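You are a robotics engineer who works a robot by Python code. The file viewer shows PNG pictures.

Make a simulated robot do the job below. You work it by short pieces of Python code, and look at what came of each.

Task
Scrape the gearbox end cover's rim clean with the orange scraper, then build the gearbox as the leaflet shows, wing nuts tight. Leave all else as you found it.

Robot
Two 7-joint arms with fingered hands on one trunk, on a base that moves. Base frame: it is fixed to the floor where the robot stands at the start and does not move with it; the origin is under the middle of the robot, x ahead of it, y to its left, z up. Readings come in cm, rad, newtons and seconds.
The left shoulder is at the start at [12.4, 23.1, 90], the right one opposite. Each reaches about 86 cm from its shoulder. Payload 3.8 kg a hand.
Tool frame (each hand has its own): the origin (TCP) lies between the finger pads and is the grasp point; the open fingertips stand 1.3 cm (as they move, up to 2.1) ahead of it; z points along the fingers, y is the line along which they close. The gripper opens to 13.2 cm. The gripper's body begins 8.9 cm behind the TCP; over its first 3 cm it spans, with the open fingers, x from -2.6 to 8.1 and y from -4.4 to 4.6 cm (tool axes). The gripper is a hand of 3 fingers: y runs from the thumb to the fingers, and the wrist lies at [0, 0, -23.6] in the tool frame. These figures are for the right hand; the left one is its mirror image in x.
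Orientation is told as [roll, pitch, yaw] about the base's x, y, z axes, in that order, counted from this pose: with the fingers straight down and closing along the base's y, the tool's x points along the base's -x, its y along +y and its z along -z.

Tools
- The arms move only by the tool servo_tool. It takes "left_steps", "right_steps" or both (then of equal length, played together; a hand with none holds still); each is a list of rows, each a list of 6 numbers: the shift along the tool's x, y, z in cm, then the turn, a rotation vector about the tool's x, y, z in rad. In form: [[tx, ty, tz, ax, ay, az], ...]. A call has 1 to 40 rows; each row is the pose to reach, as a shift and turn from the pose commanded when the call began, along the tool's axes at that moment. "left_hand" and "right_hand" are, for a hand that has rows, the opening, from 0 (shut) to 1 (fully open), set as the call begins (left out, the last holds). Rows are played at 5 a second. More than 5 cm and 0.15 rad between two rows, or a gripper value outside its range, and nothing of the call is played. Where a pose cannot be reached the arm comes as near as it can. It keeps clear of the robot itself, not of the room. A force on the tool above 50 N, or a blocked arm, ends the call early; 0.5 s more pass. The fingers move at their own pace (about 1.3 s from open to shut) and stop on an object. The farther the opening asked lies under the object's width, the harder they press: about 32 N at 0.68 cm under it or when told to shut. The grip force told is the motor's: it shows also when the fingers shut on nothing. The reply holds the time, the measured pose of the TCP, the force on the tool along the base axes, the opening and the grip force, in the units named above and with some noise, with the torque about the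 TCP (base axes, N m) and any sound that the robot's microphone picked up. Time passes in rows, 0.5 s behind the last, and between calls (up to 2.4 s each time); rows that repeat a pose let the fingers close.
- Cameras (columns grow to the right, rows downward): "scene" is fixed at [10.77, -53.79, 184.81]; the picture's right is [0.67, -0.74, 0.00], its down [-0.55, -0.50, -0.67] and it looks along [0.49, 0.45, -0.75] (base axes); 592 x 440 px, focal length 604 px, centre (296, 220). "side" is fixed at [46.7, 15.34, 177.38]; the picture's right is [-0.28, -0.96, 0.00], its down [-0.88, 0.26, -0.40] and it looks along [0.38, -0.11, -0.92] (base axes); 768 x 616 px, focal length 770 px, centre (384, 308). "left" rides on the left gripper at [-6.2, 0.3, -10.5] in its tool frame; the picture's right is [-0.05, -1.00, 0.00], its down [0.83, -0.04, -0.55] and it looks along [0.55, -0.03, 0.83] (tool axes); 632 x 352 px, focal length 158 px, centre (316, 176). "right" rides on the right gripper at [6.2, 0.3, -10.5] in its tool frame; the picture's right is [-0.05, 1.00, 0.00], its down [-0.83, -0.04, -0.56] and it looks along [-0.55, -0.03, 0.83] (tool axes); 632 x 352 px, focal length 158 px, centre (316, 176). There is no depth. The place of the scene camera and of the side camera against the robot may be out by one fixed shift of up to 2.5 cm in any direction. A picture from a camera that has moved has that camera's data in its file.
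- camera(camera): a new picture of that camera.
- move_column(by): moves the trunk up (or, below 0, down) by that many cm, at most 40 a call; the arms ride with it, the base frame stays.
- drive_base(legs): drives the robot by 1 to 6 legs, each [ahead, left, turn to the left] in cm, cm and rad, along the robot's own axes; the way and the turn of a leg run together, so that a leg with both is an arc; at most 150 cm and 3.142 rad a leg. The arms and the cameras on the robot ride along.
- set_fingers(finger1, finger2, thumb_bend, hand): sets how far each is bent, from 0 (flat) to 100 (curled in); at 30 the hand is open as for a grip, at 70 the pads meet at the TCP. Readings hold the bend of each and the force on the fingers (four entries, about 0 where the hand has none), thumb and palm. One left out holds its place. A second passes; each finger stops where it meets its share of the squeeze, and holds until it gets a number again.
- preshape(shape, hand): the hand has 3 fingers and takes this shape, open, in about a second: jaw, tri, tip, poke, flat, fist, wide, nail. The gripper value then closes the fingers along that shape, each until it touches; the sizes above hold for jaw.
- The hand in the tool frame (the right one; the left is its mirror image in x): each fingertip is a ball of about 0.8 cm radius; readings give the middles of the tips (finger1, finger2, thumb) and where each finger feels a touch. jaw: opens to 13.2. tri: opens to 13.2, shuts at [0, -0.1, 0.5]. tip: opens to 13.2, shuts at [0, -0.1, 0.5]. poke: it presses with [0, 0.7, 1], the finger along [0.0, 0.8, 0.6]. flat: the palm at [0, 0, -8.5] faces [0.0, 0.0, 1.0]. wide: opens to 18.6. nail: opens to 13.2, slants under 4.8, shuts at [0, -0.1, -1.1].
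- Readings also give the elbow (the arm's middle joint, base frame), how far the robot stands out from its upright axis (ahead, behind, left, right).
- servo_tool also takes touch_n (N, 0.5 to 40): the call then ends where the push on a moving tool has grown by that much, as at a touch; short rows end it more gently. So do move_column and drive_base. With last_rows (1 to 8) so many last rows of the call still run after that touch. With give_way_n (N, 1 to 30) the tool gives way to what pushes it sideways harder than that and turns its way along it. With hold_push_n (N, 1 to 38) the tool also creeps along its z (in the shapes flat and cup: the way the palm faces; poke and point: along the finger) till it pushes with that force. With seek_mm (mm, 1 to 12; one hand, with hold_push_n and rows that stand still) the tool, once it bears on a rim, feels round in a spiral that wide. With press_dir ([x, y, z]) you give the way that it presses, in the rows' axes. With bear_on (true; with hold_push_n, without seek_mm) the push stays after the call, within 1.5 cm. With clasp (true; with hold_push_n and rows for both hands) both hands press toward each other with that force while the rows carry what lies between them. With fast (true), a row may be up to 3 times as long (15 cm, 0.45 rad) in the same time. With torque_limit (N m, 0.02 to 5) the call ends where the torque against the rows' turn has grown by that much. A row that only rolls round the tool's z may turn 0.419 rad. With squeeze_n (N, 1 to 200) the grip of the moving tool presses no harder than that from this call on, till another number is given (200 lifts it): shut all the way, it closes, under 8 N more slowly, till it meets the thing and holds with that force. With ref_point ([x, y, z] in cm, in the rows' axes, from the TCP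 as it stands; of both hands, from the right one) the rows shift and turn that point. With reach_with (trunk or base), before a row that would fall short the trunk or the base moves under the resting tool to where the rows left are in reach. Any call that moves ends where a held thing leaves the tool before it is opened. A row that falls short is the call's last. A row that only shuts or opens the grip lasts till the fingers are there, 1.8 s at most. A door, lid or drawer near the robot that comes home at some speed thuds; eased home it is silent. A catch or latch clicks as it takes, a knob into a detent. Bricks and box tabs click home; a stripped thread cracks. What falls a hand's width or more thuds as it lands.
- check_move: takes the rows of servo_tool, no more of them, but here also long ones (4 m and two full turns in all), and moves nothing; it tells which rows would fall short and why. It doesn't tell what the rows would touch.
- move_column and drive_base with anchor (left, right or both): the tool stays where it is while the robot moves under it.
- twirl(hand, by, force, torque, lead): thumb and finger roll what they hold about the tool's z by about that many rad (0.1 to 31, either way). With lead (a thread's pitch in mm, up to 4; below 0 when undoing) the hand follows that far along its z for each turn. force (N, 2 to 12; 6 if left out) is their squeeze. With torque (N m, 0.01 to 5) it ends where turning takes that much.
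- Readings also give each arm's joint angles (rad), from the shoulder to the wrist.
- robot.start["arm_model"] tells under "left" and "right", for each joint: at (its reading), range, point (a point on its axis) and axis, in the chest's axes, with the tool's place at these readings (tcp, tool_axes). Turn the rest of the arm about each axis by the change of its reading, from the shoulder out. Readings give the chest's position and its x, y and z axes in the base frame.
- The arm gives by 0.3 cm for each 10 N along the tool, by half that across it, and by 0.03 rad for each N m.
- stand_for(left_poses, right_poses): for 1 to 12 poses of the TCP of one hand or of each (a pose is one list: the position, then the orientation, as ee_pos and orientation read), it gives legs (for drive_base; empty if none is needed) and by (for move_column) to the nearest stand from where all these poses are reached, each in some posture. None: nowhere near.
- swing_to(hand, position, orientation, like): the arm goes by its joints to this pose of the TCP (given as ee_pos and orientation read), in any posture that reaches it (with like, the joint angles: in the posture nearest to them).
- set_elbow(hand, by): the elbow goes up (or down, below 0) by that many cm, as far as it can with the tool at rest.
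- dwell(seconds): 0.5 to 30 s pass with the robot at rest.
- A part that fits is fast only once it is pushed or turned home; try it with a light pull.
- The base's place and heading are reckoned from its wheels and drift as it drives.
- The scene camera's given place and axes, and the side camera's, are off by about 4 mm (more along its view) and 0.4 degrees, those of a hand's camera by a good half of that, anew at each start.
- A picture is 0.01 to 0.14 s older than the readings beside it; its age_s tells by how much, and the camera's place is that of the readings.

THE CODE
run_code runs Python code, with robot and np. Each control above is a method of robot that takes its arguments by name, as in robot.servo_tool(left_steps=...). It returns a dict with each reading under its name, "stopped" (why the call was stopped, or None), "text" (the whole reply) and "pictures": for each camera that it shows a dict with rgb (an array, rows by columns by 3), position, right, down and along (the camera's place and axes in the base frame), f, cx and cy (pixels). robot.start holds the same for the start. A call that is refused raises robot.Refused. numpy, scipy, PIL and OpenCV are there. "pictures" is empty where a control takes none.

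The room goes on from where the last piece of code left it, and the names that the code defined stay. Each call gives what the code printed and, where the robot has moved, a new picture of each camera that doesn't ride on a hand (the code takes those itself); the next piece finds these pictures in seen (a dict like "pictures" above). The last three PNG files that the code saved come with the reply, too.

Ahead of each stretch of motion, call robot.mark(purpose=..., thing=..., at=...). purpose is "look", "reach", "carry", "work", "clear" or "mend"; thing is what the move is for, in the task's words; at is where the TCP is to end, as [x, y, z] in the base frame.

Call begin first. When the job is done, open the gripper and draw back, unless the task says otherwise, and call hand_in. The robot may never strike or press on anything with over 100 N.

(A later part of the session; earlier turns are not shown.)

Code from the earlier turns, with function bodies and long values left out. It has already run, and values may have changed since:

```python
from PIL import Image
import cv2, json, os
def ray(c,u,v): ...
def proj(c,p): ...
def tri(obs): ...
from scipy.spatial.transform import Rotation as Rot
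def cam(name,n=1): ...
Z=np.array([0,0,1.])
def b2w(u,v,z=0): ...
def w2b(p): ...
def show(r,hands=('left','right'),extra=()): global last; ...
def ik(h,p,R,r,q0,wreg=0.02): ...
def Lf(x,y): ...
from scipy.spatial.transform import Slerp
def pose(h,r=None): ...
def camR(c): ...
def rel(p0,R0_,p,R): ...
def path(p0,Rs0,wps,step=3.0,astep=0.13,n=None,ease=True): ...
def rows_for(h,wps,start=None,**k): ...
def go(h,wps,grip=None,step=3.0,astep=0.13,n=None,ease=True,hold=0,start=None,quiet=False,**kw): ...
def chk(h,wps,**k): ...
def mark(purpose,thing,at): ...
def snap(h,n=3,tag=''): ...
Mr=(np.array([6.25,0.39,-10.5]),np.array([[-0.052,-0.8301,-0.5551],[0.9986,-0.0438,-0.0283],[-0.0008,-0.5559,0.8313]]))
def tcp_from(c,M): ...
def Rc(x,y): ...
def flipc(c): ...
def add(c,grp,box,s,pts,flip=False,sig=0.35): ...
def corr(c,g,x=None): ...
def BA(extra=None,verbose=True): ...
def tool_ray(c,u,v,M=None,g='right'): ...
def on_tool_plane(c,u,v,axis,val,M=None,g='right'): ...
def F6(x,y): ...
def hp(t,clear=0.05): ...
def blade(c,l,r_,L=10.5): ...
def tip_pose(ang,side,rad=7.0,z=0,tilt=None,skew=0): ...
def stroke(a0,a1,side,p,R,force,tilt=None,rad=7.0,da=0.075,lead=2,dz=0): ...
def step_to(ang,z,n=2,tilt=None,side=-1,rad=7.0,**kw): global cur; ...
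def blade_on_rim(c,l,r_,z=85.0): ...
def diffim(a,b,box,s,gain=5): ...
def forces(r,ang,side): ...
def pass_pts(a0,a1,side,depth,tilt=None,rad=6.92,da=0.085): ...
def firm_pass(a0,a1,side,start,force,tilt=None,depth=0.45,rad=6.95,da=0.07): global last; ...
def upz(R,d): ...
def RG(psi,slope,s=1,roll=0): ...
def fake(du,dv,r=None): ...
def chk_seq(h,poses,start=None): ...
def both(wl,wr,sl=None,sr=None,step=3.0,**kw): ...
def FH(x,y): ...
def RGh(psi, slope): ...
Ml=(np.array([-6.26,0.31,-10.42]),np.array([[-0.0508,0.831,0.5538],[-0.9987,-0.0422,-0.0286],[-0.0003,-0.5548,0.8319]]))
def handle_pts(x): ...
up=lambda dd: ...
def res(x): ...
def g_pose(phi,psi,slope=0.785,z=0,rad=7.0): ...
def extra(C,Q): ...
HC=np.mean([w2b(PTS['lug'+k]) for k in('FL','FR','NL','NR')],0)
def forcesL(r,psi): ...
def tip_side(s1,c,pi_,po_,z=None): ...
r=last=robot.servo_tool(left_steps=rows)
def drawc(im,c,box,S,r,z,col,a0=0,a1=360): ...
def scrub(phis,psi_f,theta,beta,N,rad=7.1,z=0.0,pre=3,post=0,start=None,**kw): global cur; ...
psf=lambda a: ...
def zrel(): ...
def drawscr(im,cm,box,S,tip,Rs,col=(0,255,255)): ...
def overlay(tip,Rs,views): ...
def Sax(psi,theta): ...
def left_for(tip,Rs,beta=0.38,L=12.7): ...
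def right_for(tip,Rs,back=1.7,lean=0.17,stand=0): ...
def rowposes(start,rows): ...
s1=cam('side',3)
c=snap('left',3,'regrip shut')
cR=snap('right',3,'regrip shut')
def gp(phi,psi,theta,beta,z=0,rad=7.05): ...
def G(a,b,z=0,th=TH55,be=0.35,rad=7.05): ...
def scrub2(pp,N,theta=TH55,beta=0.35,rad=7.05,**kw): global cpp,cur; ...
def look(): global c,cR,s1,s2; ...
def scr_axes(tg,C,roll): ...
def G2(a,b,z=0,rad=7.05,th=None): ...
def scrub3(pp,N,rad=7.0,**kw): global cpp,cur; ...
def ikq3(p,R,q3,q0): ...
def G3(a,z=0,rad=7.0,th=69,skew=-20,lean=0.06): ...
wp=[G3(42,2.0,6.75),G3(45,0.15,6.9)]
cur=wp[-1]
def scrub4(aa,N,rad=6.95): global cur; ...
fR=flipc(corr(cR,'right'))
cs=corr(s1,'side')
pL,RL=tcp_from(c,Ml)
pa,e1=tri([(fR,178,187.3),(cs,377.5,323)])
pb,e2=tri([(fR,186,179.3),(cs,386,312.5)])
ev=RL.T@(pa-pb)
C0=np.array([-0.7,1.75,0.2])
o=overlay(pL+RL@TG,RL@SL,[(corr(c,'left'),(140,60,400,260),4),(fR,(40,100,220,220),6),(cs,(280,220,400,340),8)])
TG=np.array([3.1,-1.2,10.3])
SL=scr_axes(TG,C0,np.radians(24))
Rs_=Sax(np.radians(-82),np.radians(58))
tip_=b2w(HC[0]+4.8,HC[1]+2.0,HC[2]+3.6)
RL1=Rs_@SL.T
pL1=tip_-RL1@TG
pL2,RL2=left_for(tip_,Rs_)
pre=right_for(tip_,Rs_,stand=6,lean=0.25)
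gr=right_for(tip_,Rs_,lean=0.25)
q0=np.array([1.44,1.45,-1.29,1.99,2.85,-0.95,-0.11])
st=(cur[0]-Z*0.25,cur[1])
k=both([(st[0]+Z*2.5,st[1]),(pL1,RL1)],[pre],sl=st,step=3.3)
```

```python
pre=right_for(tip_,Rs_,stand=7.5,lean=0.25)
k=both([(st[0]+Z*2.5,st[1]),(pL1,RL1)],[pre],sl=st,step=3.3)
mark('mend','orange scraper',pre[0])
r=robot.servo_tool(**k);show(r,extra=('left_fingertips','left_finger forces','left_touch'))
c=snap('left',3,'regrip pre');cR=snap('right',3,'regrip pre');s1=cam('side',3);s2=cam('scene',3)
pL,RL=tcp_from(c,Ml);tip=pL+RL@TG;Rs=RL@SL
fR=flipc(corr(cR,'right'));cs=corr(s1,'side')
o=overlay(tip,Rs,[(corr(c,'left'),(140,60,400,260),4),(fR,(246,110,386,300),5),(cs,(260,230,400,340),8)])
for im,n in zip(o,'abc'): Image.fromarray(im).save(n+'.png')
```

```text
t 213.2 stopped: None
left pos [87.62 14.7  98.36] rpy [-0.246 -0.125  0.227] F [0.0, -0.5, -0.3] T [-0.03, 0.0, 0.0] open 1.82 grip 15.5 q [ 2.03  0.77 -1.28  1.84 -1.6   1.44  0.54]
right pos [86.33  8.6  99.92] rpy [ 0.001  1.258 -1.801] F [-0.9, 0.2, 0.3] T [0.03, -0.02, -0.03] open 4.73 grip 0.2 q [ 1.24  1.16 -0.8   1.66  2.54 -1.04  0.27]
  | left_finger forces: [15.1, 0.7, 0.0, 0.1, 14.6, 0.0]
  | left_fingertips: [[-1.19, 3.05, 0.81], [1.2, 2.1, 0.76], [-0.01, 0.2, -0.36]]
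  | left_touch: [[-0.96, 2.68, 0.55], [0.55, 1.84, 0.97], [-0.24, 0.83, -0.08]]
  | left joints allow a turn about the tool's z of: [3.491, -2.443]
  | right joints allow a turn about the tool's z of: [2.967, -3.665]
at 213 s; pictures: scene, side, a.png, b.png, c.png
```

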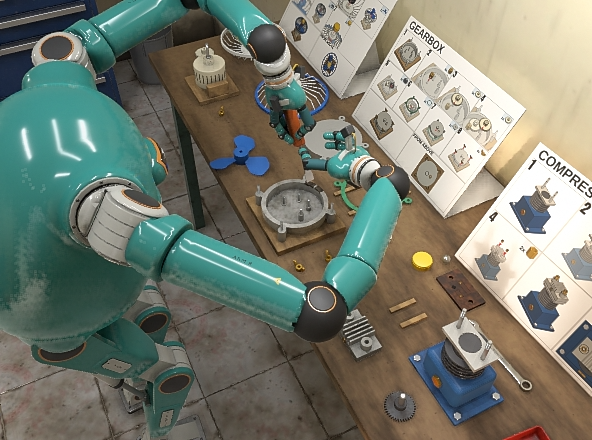

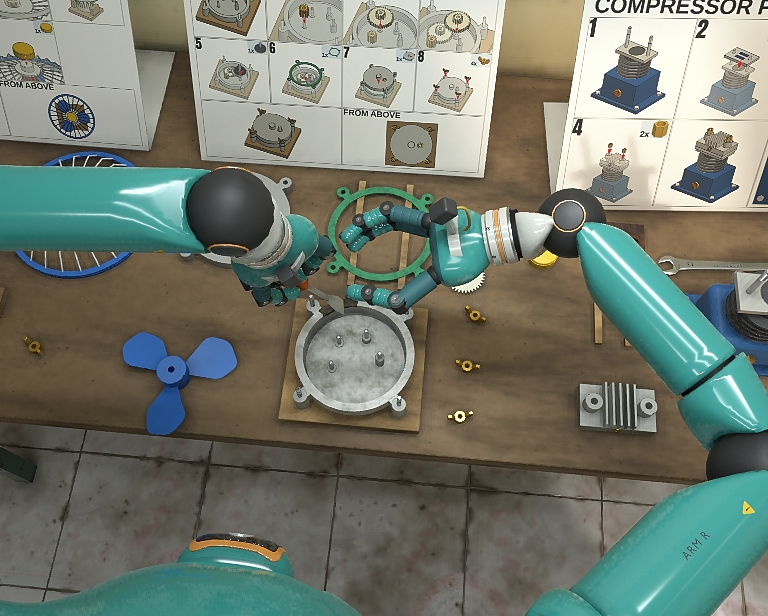

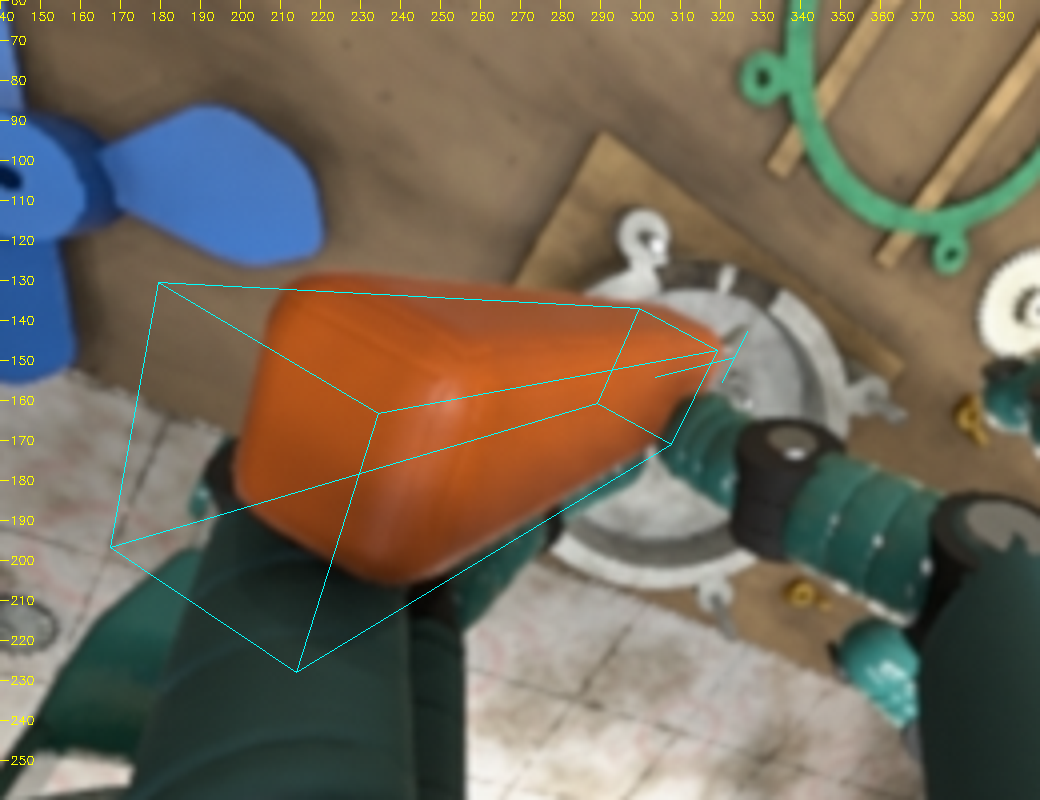

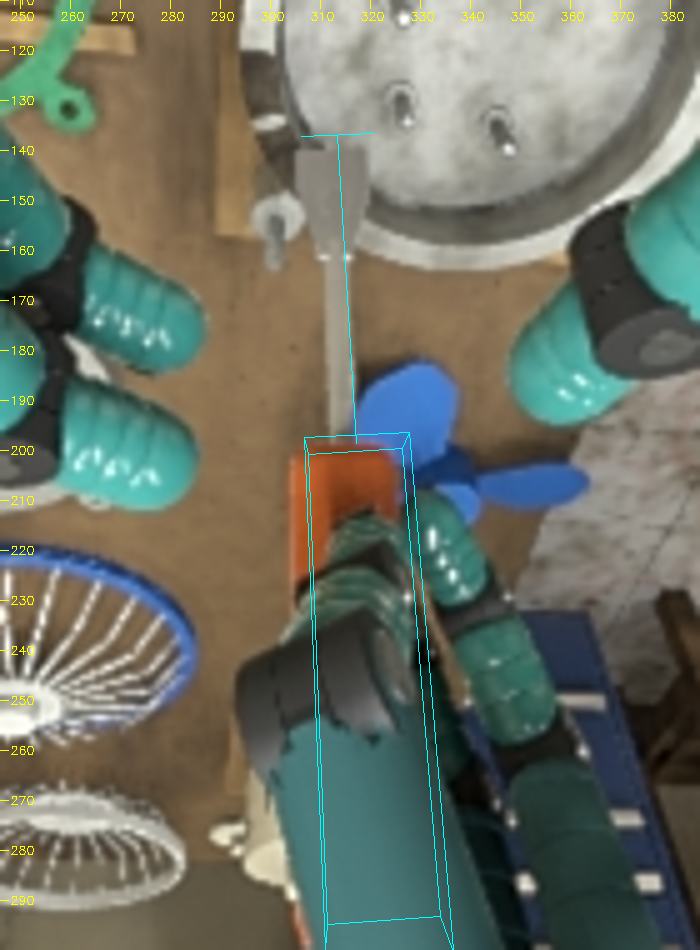

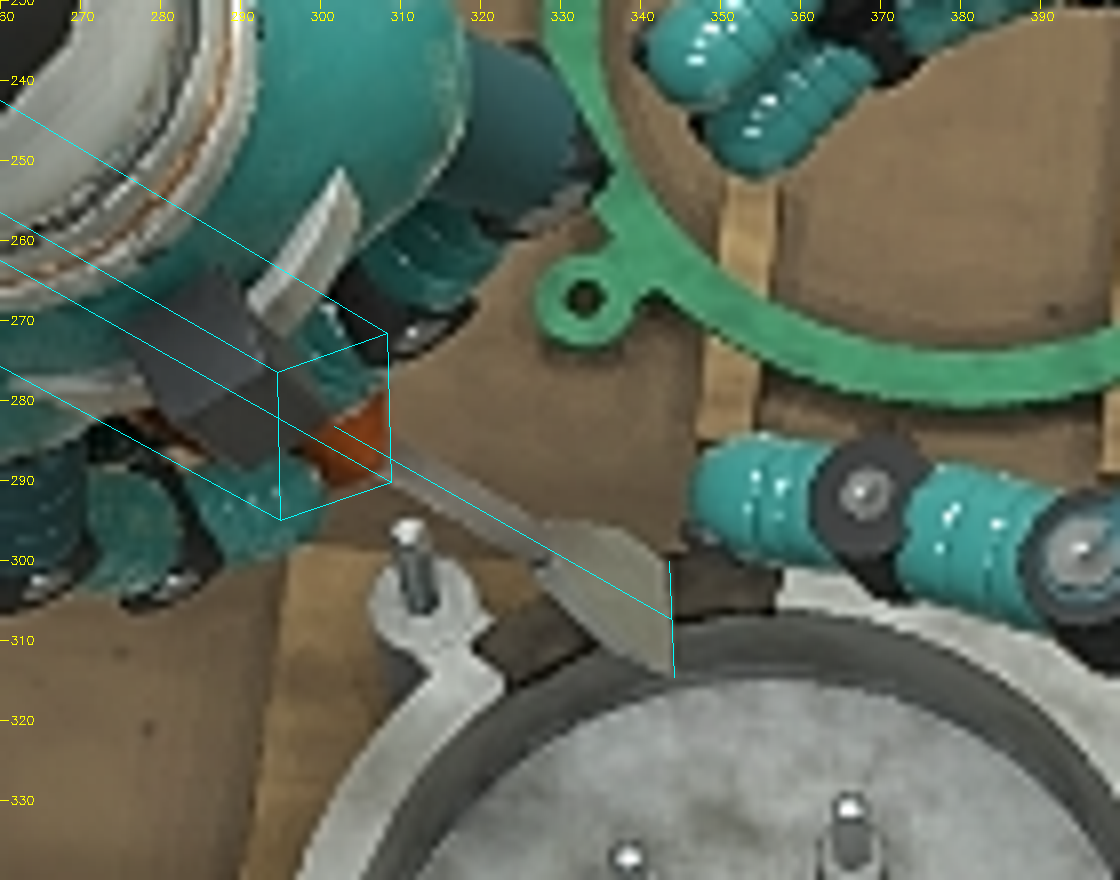

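```python
pb,e1=tri([(fR,305,140),(cs,343.3,299.5)]);pa,e2=tri([(fR,319.7,138.3),(cs,344,314)]);pf,e3=tri([(fR,313.6,199.5),(cs,306,285.3)])
print(w2b(pa),w2b(pb),w2b(pf),e1,e2,e3,np.linalg.norm(pa-pb),np.linalg.norm((pa+pb)/2-pf))
tipn=(pa+pb)/2;a=(tipn-pf)/np.linalg.norm(tipn-pf);e=0.5*Rs[:,0]+0.5*(pa-pb)/np.linalg.norm(pa-pb);e-=a*(e@a);e/=np.linalg.norm(e)
Rn=np.array([e,np.cross(a,e),a]).T;print(Rot.from_matrix(Rs.T@Rn).as_rotvec(),Rs.T@(tipn-tip))
tip=pf+a*8.7;Rs=Rn
o=overlay(tip,Rs,[(corr(c,'left'),(140,60,400,260),4),(fR,(246,110,386,300),5)])
for im,n in zip(o,'abc'): Image.fromarray(im).save(n+'.png')
for q in r['left_fingertips']: print('left tip in scraper frame',Rs.T@(pL+RL@np.array(q)-tip))
```

```text
[76.1  41.   88.52] [78.07 41.33 88.64] [76.53 45.33 95.79] [array([ 0.7, -0.8]), array([-0.8, -0.9])] [array([ 0.3, -0.4]), array([-0.5, -0.4])] [array([ 2.7, -2.2]), array([-1.6, -3.2])] 2.0055073530239818 8.344741431989277
[-0.03  0.    0.01] [-0.09 -0.01 -0.24]
left tip in scraper frame [  0.08   1.88 -11.21]
left tip in scraper frame [  1.83   0.27 -10.24]
left tip in scraper frame [  0.24  -1.41 -11.22]
at 213 s; pictures: a.png, b.png
```

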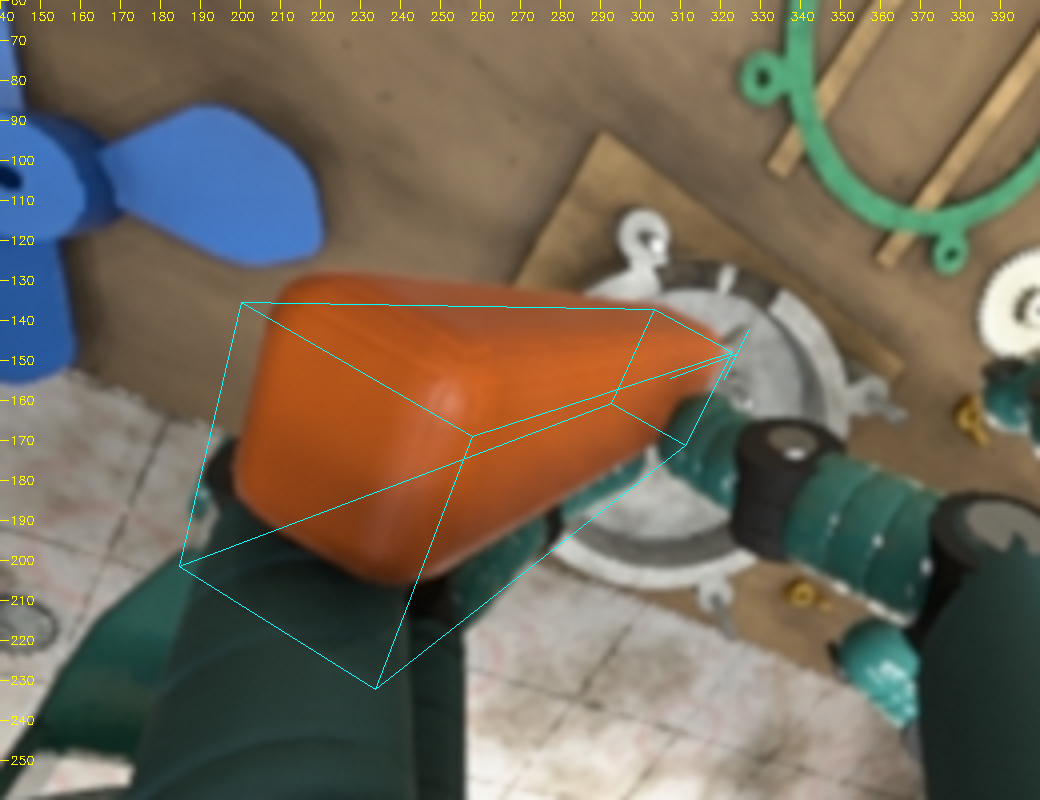

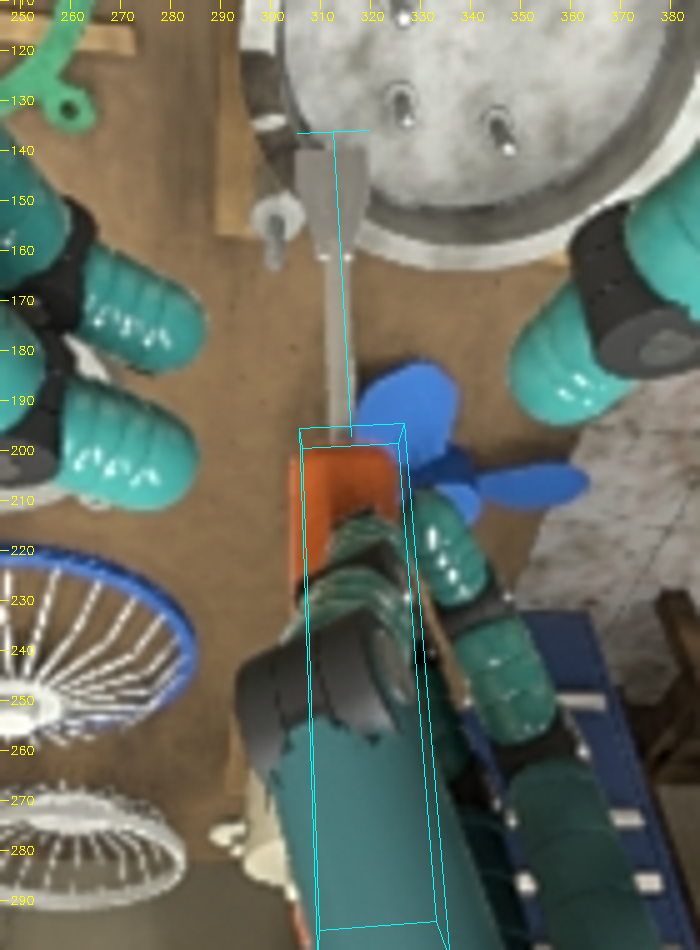

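```python
Cw=pL+RL@np.array([-0.75,1.65,0.25]);tip=tipn;a=(tip-Cw)/np.linalg.norm(tip-Cw);e=Rs[:,0]-a*(Rs[:,0]@a);e/=np.linalg.norm(e);Rs=np.array([e,np.cross(a,e),a]).T
print(np.linalg.norm(tip-Cw))
gr=right_for(tip-0.12*e,Rs,back=1.8,lean=0.25)
mark('mend','orange scraper',gr[0])
r=robot.set_fingers(finger2=42,hand='left');show(r,('left',),extra=('left_fingertips','left_finger forces'))
pR,RR=tcp_from(cR,Mr)
rows=rows_for('right',[gr],start=(pR,RR),step=1.8)
print(np.round(rows[-1],2));print(robot.check_move(right_steps=rows)['text'])
```

```text
10.896161768265255
t 214.1 stopped: None
left pos [87.62 14.69 98.31] rpy [-0.245 -0.125  0.227] F [-0.5, 0.0, -0.4] T [-0.03, 0.02, 0.0] open 1.82 grip 16.2 q [ 2.03  0.77 -1.28  1.84 -1.6   1.45  0.53]
  | left_finger forces: [16.3, 0.0, 0.0, 0.1, 15.9, 0.1]
  | left_fingertips: [[-1.19, 3.05, 0.81], [1.25, 5.31, 0.66], [-0.01, 0.21, -0.44]]
[ 0.04  0.16  7.24 -0.    0.01 -0.  ]
every row is in reach
right fingertips at the last pose, as now bent (base frame): [[91.4, 15.5, 98.7], [91.2, 14.8, 96.4], [84.9, 16.5, 97.6]]
at 214 s; pictures: scene, side
```

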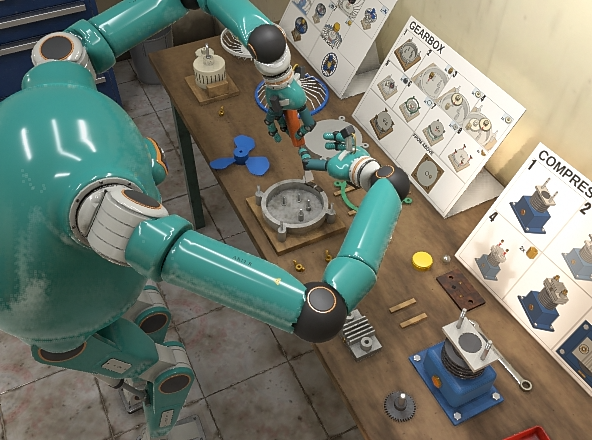

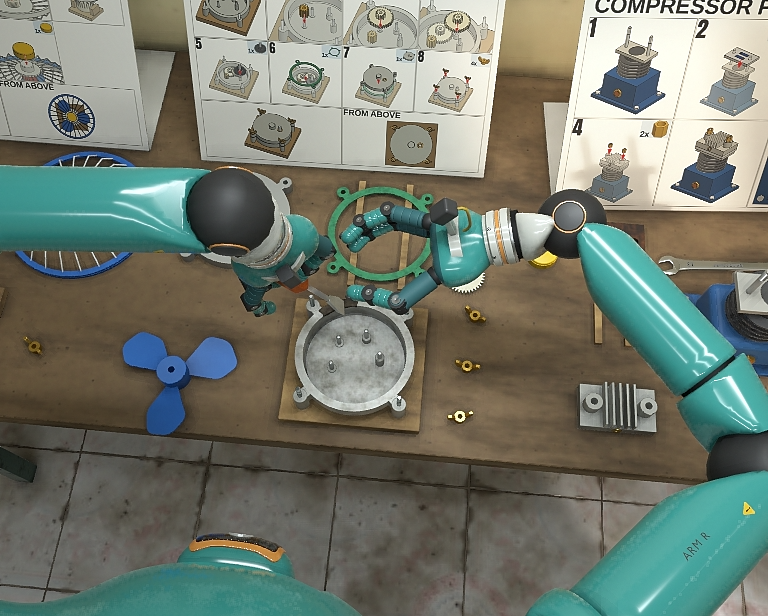

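```python
r=robot.servo_tool(right_steps=rows,touch_n=6);show(r,extra=('fingertips',))
cR=snap('right',3,'regrip at');c=snap('left',3,'regrip at');fR=flipc(corr(cR,'right'));s1=cam('side',3)
o=overlay(tip,Rs,[(corr(c,'left'),(140,60,400,260),4),(fR,(236,70,396,300),4),(corr(s1,'side'),(260,230,400,340),8)])
for im,n in zip(o,'abc'): Image.fromarray(im).save(n+'.png')
```

```text
t 217.5 stopped: None
left pos [87.62 14.68 98.32] rpy [-0.245 -0.125  0.227] F [0.6, -0.5, -0.2] T [-0.01, 0.01, -0.02] open 1.82 grip 15.6 q [ 2.03  0.77 -1.28  1.84 -1.6   1.44  0.53]
right pos [88.16 15.33 97.67] rpy [ 0.005  1.257 -1.796] F [-0.1, -0.1, -0.5] T [0.02, -0.03, 0.02] open 4.73 grip 0.0 q [ 1.28  1.03 -0.87  1.7   2.42 -0.9   0.35]
  | left_fingertips: [[-1.19, 3.05, 0.81], [1.25, 5.31, 0.66], [-0.01, 0.21, -0.44]]
  | right_fingertips: [[1.18, 3.2, 0.54], [-1.17, 3.23, 0.55], [-0.02, -3.37, 0.46]]
  | right joints allow a turn about the tool's z of: [2.967, -3.665]
at 218 s; pictures: scene, side, a.png, b.png, c.png
```

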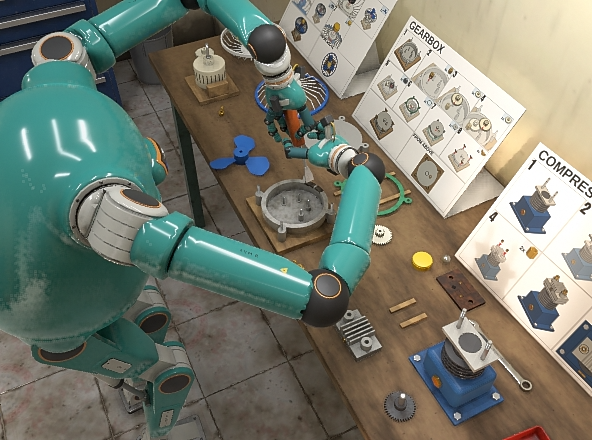

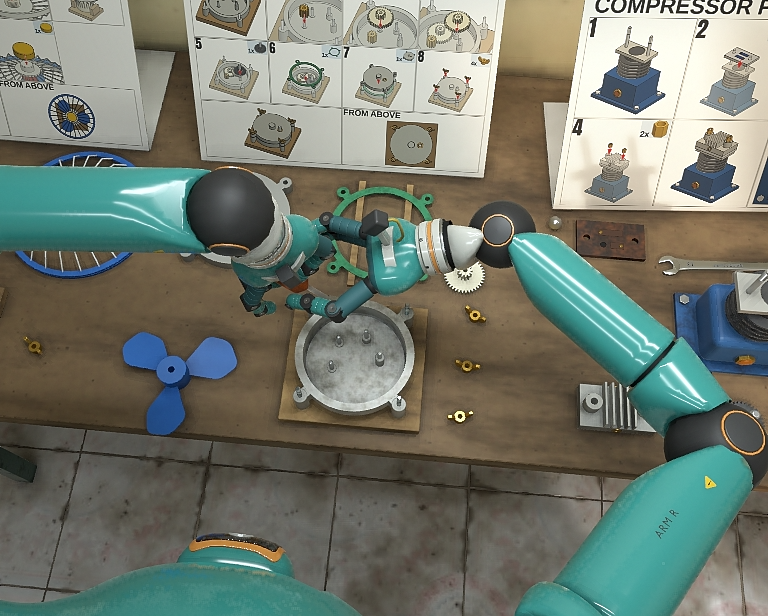

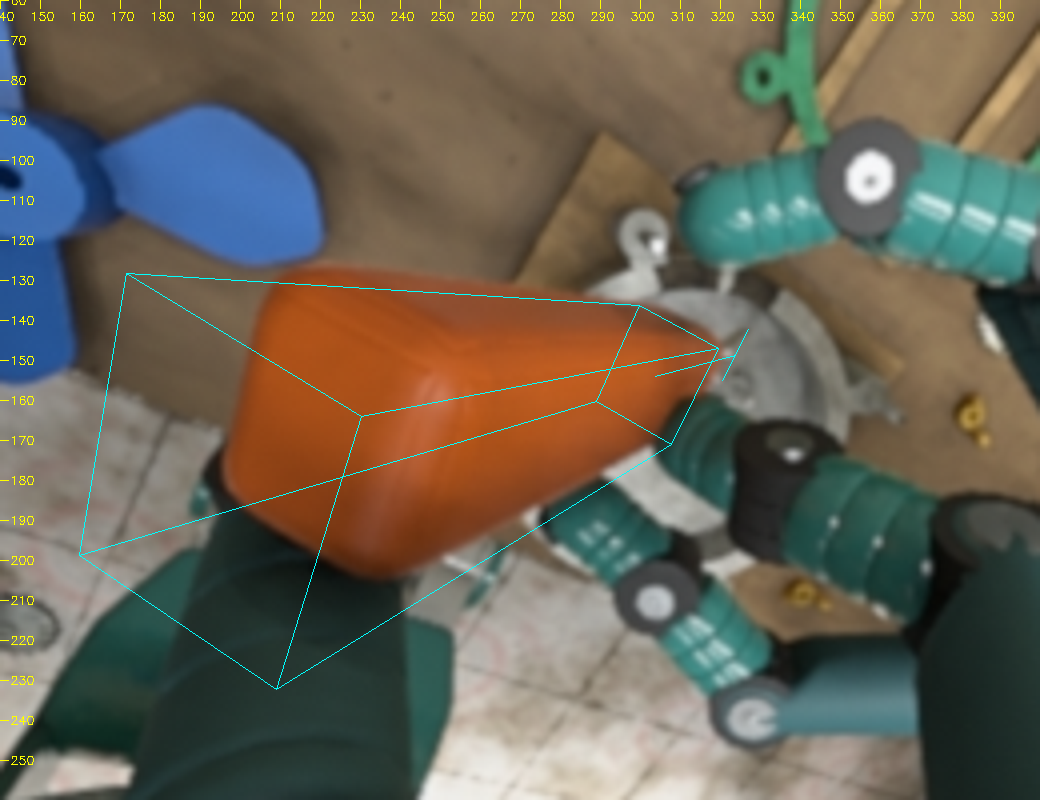

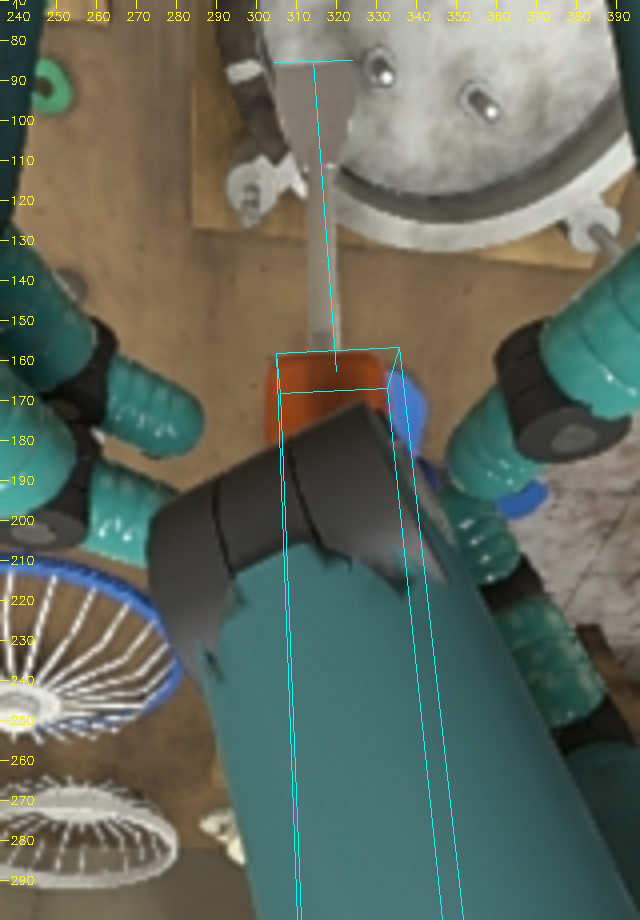

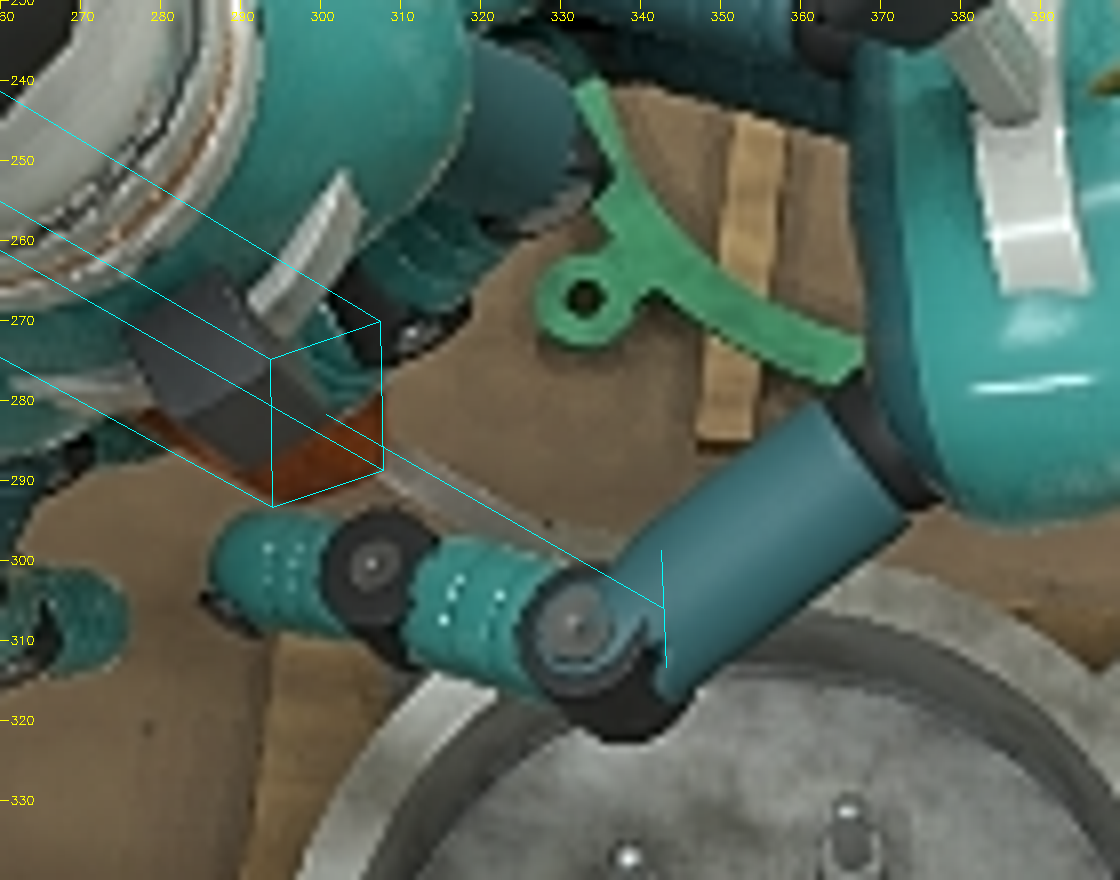

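```python
r=robot.servo_tool(right_steps=[[0]*6]*3,right_hand=0.125);show(r,extra=('fingertips','touch','finger forces'))
cR=snap('right',3,'regrip closed');c=snap('left',3,'regrip closed');s1=cam('side',3);s2=cam('scene',3)
fR=flipc(corr(cR,'right'))
o=overlay(tip,Rs,[(corr(c,'left'),(140,60,400,260),4),(fR,(236,70,396,300),4),(corr(s2,'scene'),(250,90,350,200),8)])
for im,n in zip(o,'abc'): Image.fromarray(im).save(n+'.png')
```

```text
t 218.9 stopped: None
left pos [87.67 14.65 98.32] rpy [-0.248 -0.129  0.228] F [1.6, -0.8, -0.3] T [-0.01, 0.0, 0.03] open 1.82 grip 15.7 q [ 2.03  0.77 -1.28  1.83 -1.6   1.44  0.53]
right pos [88.01 15.37 97.73] rpy [ 0.004  1.257 -1.799] F [-1.8, 2.3, -0.4] T [-0.01, -0.02, -0.04] open 2.35 grip 32.0 q [ 1.28  1.03 -0.87  1.7   2.42 -0.9   0.35]
  | left_finger forces: [15.3, 0.1, 0.0, 0.1, 16.0, 0.1]
  | left_fingertips: [[-1.19, 3.05, 0.81], [1.25, 5.31, 0.66], [-0.01, 0.21, -0.44]]
  | left_touch: [[-1.02, 2.65, 0.6], -, [-0.22, 0.71, -0.1]]
  | right_finger forces: [14.1, 13.0, 0.1, 0.1, 29.1, 0.1]
  | right_fingertips: [[1.26, 1.79, 0.46], [-1.21, 1.79, 0.42], [0.03, -1.74, 0.32]]
  | right_touch: [[1.19, 1.25, 0.4], [-1.09, 1.34, 0.42], [0.03, -1.2, 0.28]]
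  | right joints allow a turn about the tool's z of: [2.967, -3.665]
at 219 s; pictures: scene, side, a.png, b.png, c.png
```

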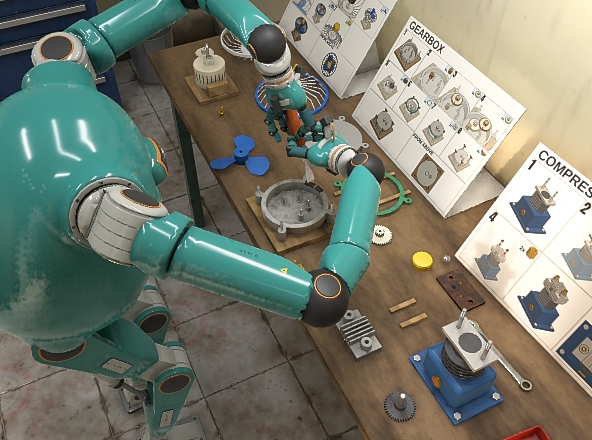

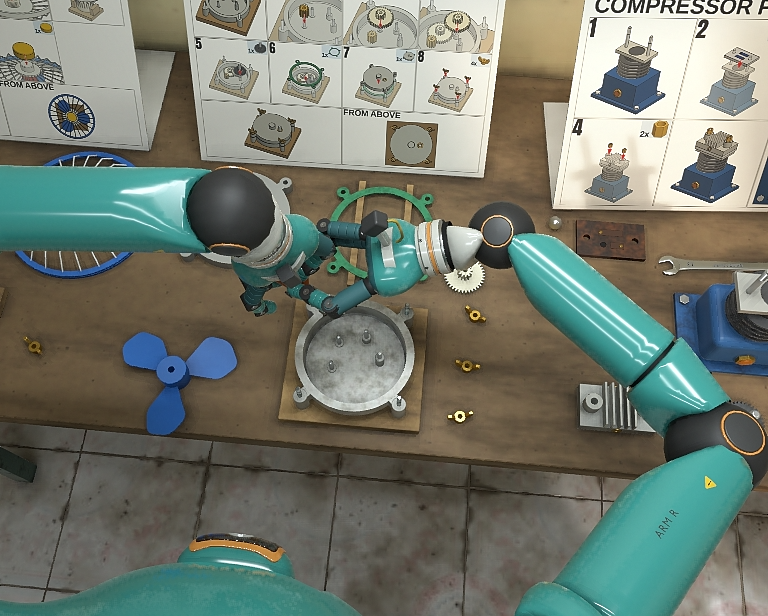

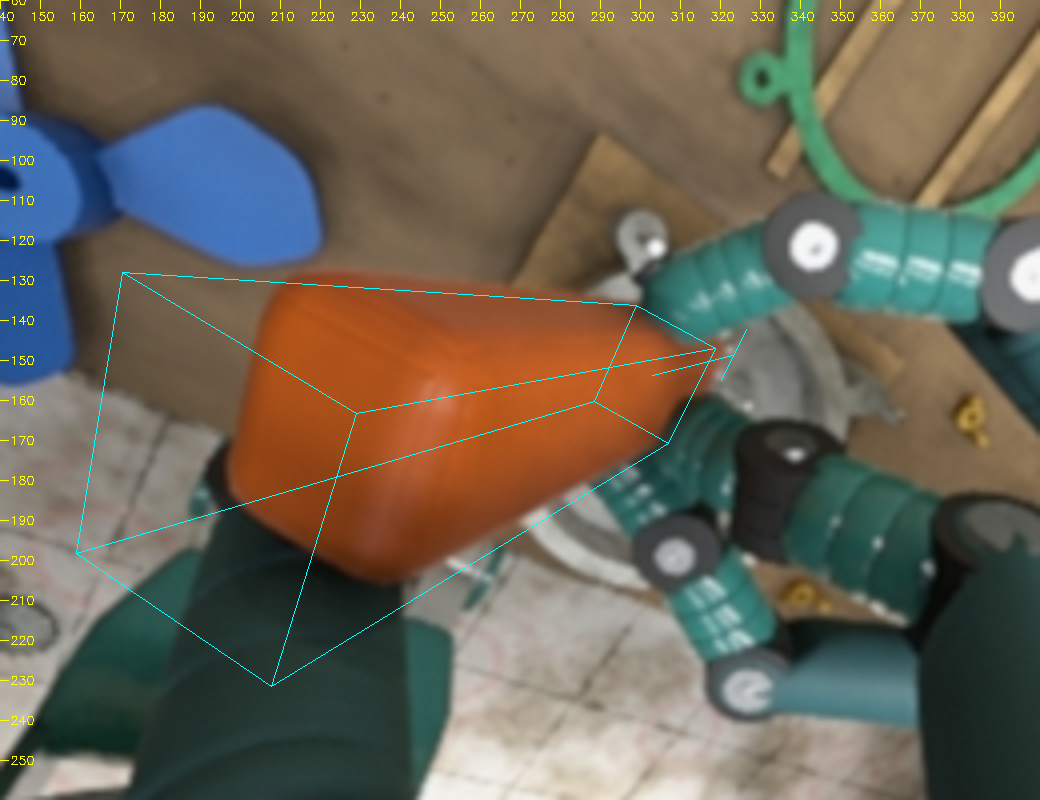

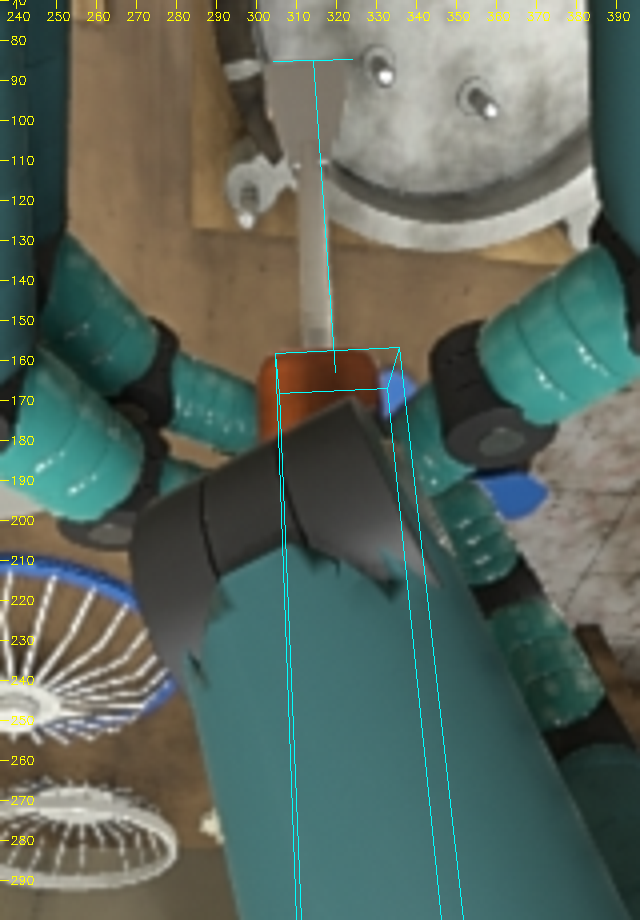

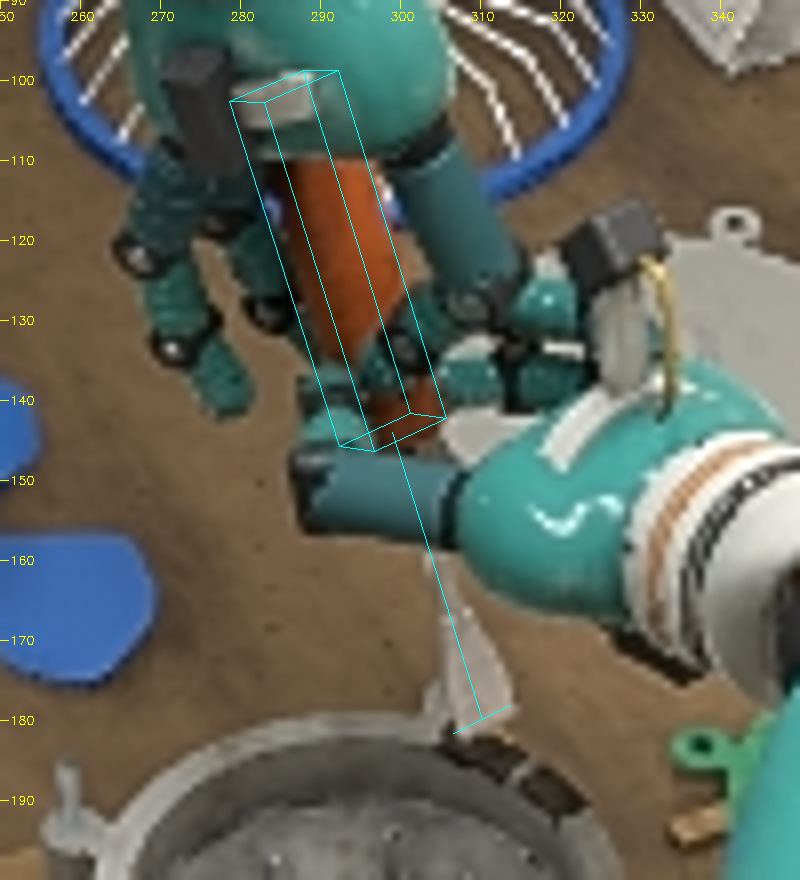

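```python
pR,RR=tcp_from(cR,Mr);pL,RL=tcp_from(c,Ml)
tR=RR.T@(tip-pR);aR=RR.T@Rs[:,2];print(tR,aR)
o_,d_=ray(fR,312.3,85.3);k_=(tip-o_)@d_;tip2=o_+k_*d_;print(RR.T@(tip2-pR))
Gc=pR+RR@np.array([0,0.03,(tR-aR*(tR[0]/aR[0]))[2]]);a=(tip2-Gc)/np.linalg.norm(tip2-Gc);e=-RR[:,1];e-=a*(e@a);e/=np.linalg.norm(e)
tip=tip2;Rs=np.array([e,np.cross(a,e),a]).T;print(RR.T@a,np.linalg.norm(tip2-Gc))
g2=left_for(tip+0.1*e,Rs,beta=0.38,L=12.6)
mid=(pL+(g2[0]-pL)*0.6,Slerp([0,1],Rot.from_matrix([RL,g2[1]]))(0.25).as_matrix())
rows=rows_for('left',[mid,g2],start=(pL,RL));print(np.round(rows,2))
print(robot.check_move(left_steps=rows)['text'])
mark('mend','orange scraper',g2[0])
r=robot.servo_tool(left_steps=[[0]*6]+rows,left_hand=0.44);show(r,extra=('fingertips','touch','finger forces','bend'))
cR=snap('right',3,'regrip open');c=snap('left',3,'regrip open');s1=cam('side',3);s2=cam('scene',3)
fR=flipc(corr(cR,'right'))
o=overlay(tip,Rs,[(corr(c,'left'),(200,80,440,300),4),(fR,(236,70,396,330),4),(corr(s2,'scene'),(250,90,350,200),8)])
pL,RL=tcp_from(c,Ml)
for q in r['left_fingertips']:
    w=pL+RL@np.array(q);print('tip in scraper frame',Rs.T@(w-tip));u=proj(fR,w);cv2.circle(o[1],(int((u[0]-236)*4),int((u[1]-70)*4)),4,(255,0,0),-1)
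for im,n in zip(o,'abc'): Image.fromarray(im).save(n+'.png')
```

```text
[-10.22  -0.21  -1.92] [-0.97 -0.   -0.24]
[-10.22  -0.    -1.91]
[-0.97 -0.   -0.24] 10.527779831044805
[[-0.33  0.42 -0.4  -0.    0.02  0.04]
 [-0.84  1.05 -0.99 -0.01  0.06  0.11]
 [-1.12  1.4  -1.32 -0.02  0.11  0.21]
 [-1.3   1.63 -1.53 -0.03  0.16  0.31]
 [-1.37  1.71 -1.61 -0.04  0.2   0.39]
 [-1.37  1.72 -1.62 -0.04  0.22  0.42]]
every row is in reach
left fingertips at the last pose, as now bent (base frame): [[90.3, 19.6, 98.4], [88.5, 22.2, 98.1], [88.5, 17.3, 100.1]]
t 222.7 stopped: None
left pos [88.36 17.15 99.78] rpy [-0.169  0.003 -0.234] F [0.7, 0.3, 0.3] T [-0.01, -0.01, -0.03] open 5.84 grip 0.0 q [ 2.    0.83 -1.22  1.69 -1.36  1.51 -0.11]
right pos [88.23 15.33 97.7 ] rpy [ 0.005  1.256 -1.796] F [-0.5, -0.6, 0.7] T [-0.01, -0.01, 0.01] open 2.35 grip 32.1 q [ 1.28  1.03 -0.87  1.7   2.42 -0.9   0.35]
  | left_bend: [52.0, 52.0, 52.0]
  | left_finger forces: [0.0, 0.0, 0.1, 0.1, 0.0, 0.0]
  | left_fingertips: [[-1.18, 3.63, 0.46], [1.19, 3.73, 0.53], [0.02, -3.82, 0.34]]
  | right_bend: [64.0, 65.0, 63.0]
  | right_finger forces: [14.9, 13.9, 0.1, 0.1, 28.8, 0.0]
  | right_fingertips: [[1.2, 1.81, 0.42], [-1.21, 1.79, 0.42], [0.03, -1.74, 0.32]]
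  | right_touch: [[1.22, 1.27, 0.41], [-1.13, 1.3, 0.4], [0.01, -1.19, 0.34]]
  | left joints allow a turn about the tool's z of: [2.793, -3.142]
tip in scraper frame [ -1.12   3.2  -14.17]
tip in scraper frame [  1.25   3.32 -14.15]
tip in scraper frame [  0.09  -3.75 -11.48]
at 223 s; pictures: scene, side, a.png, b.png, c.png
```

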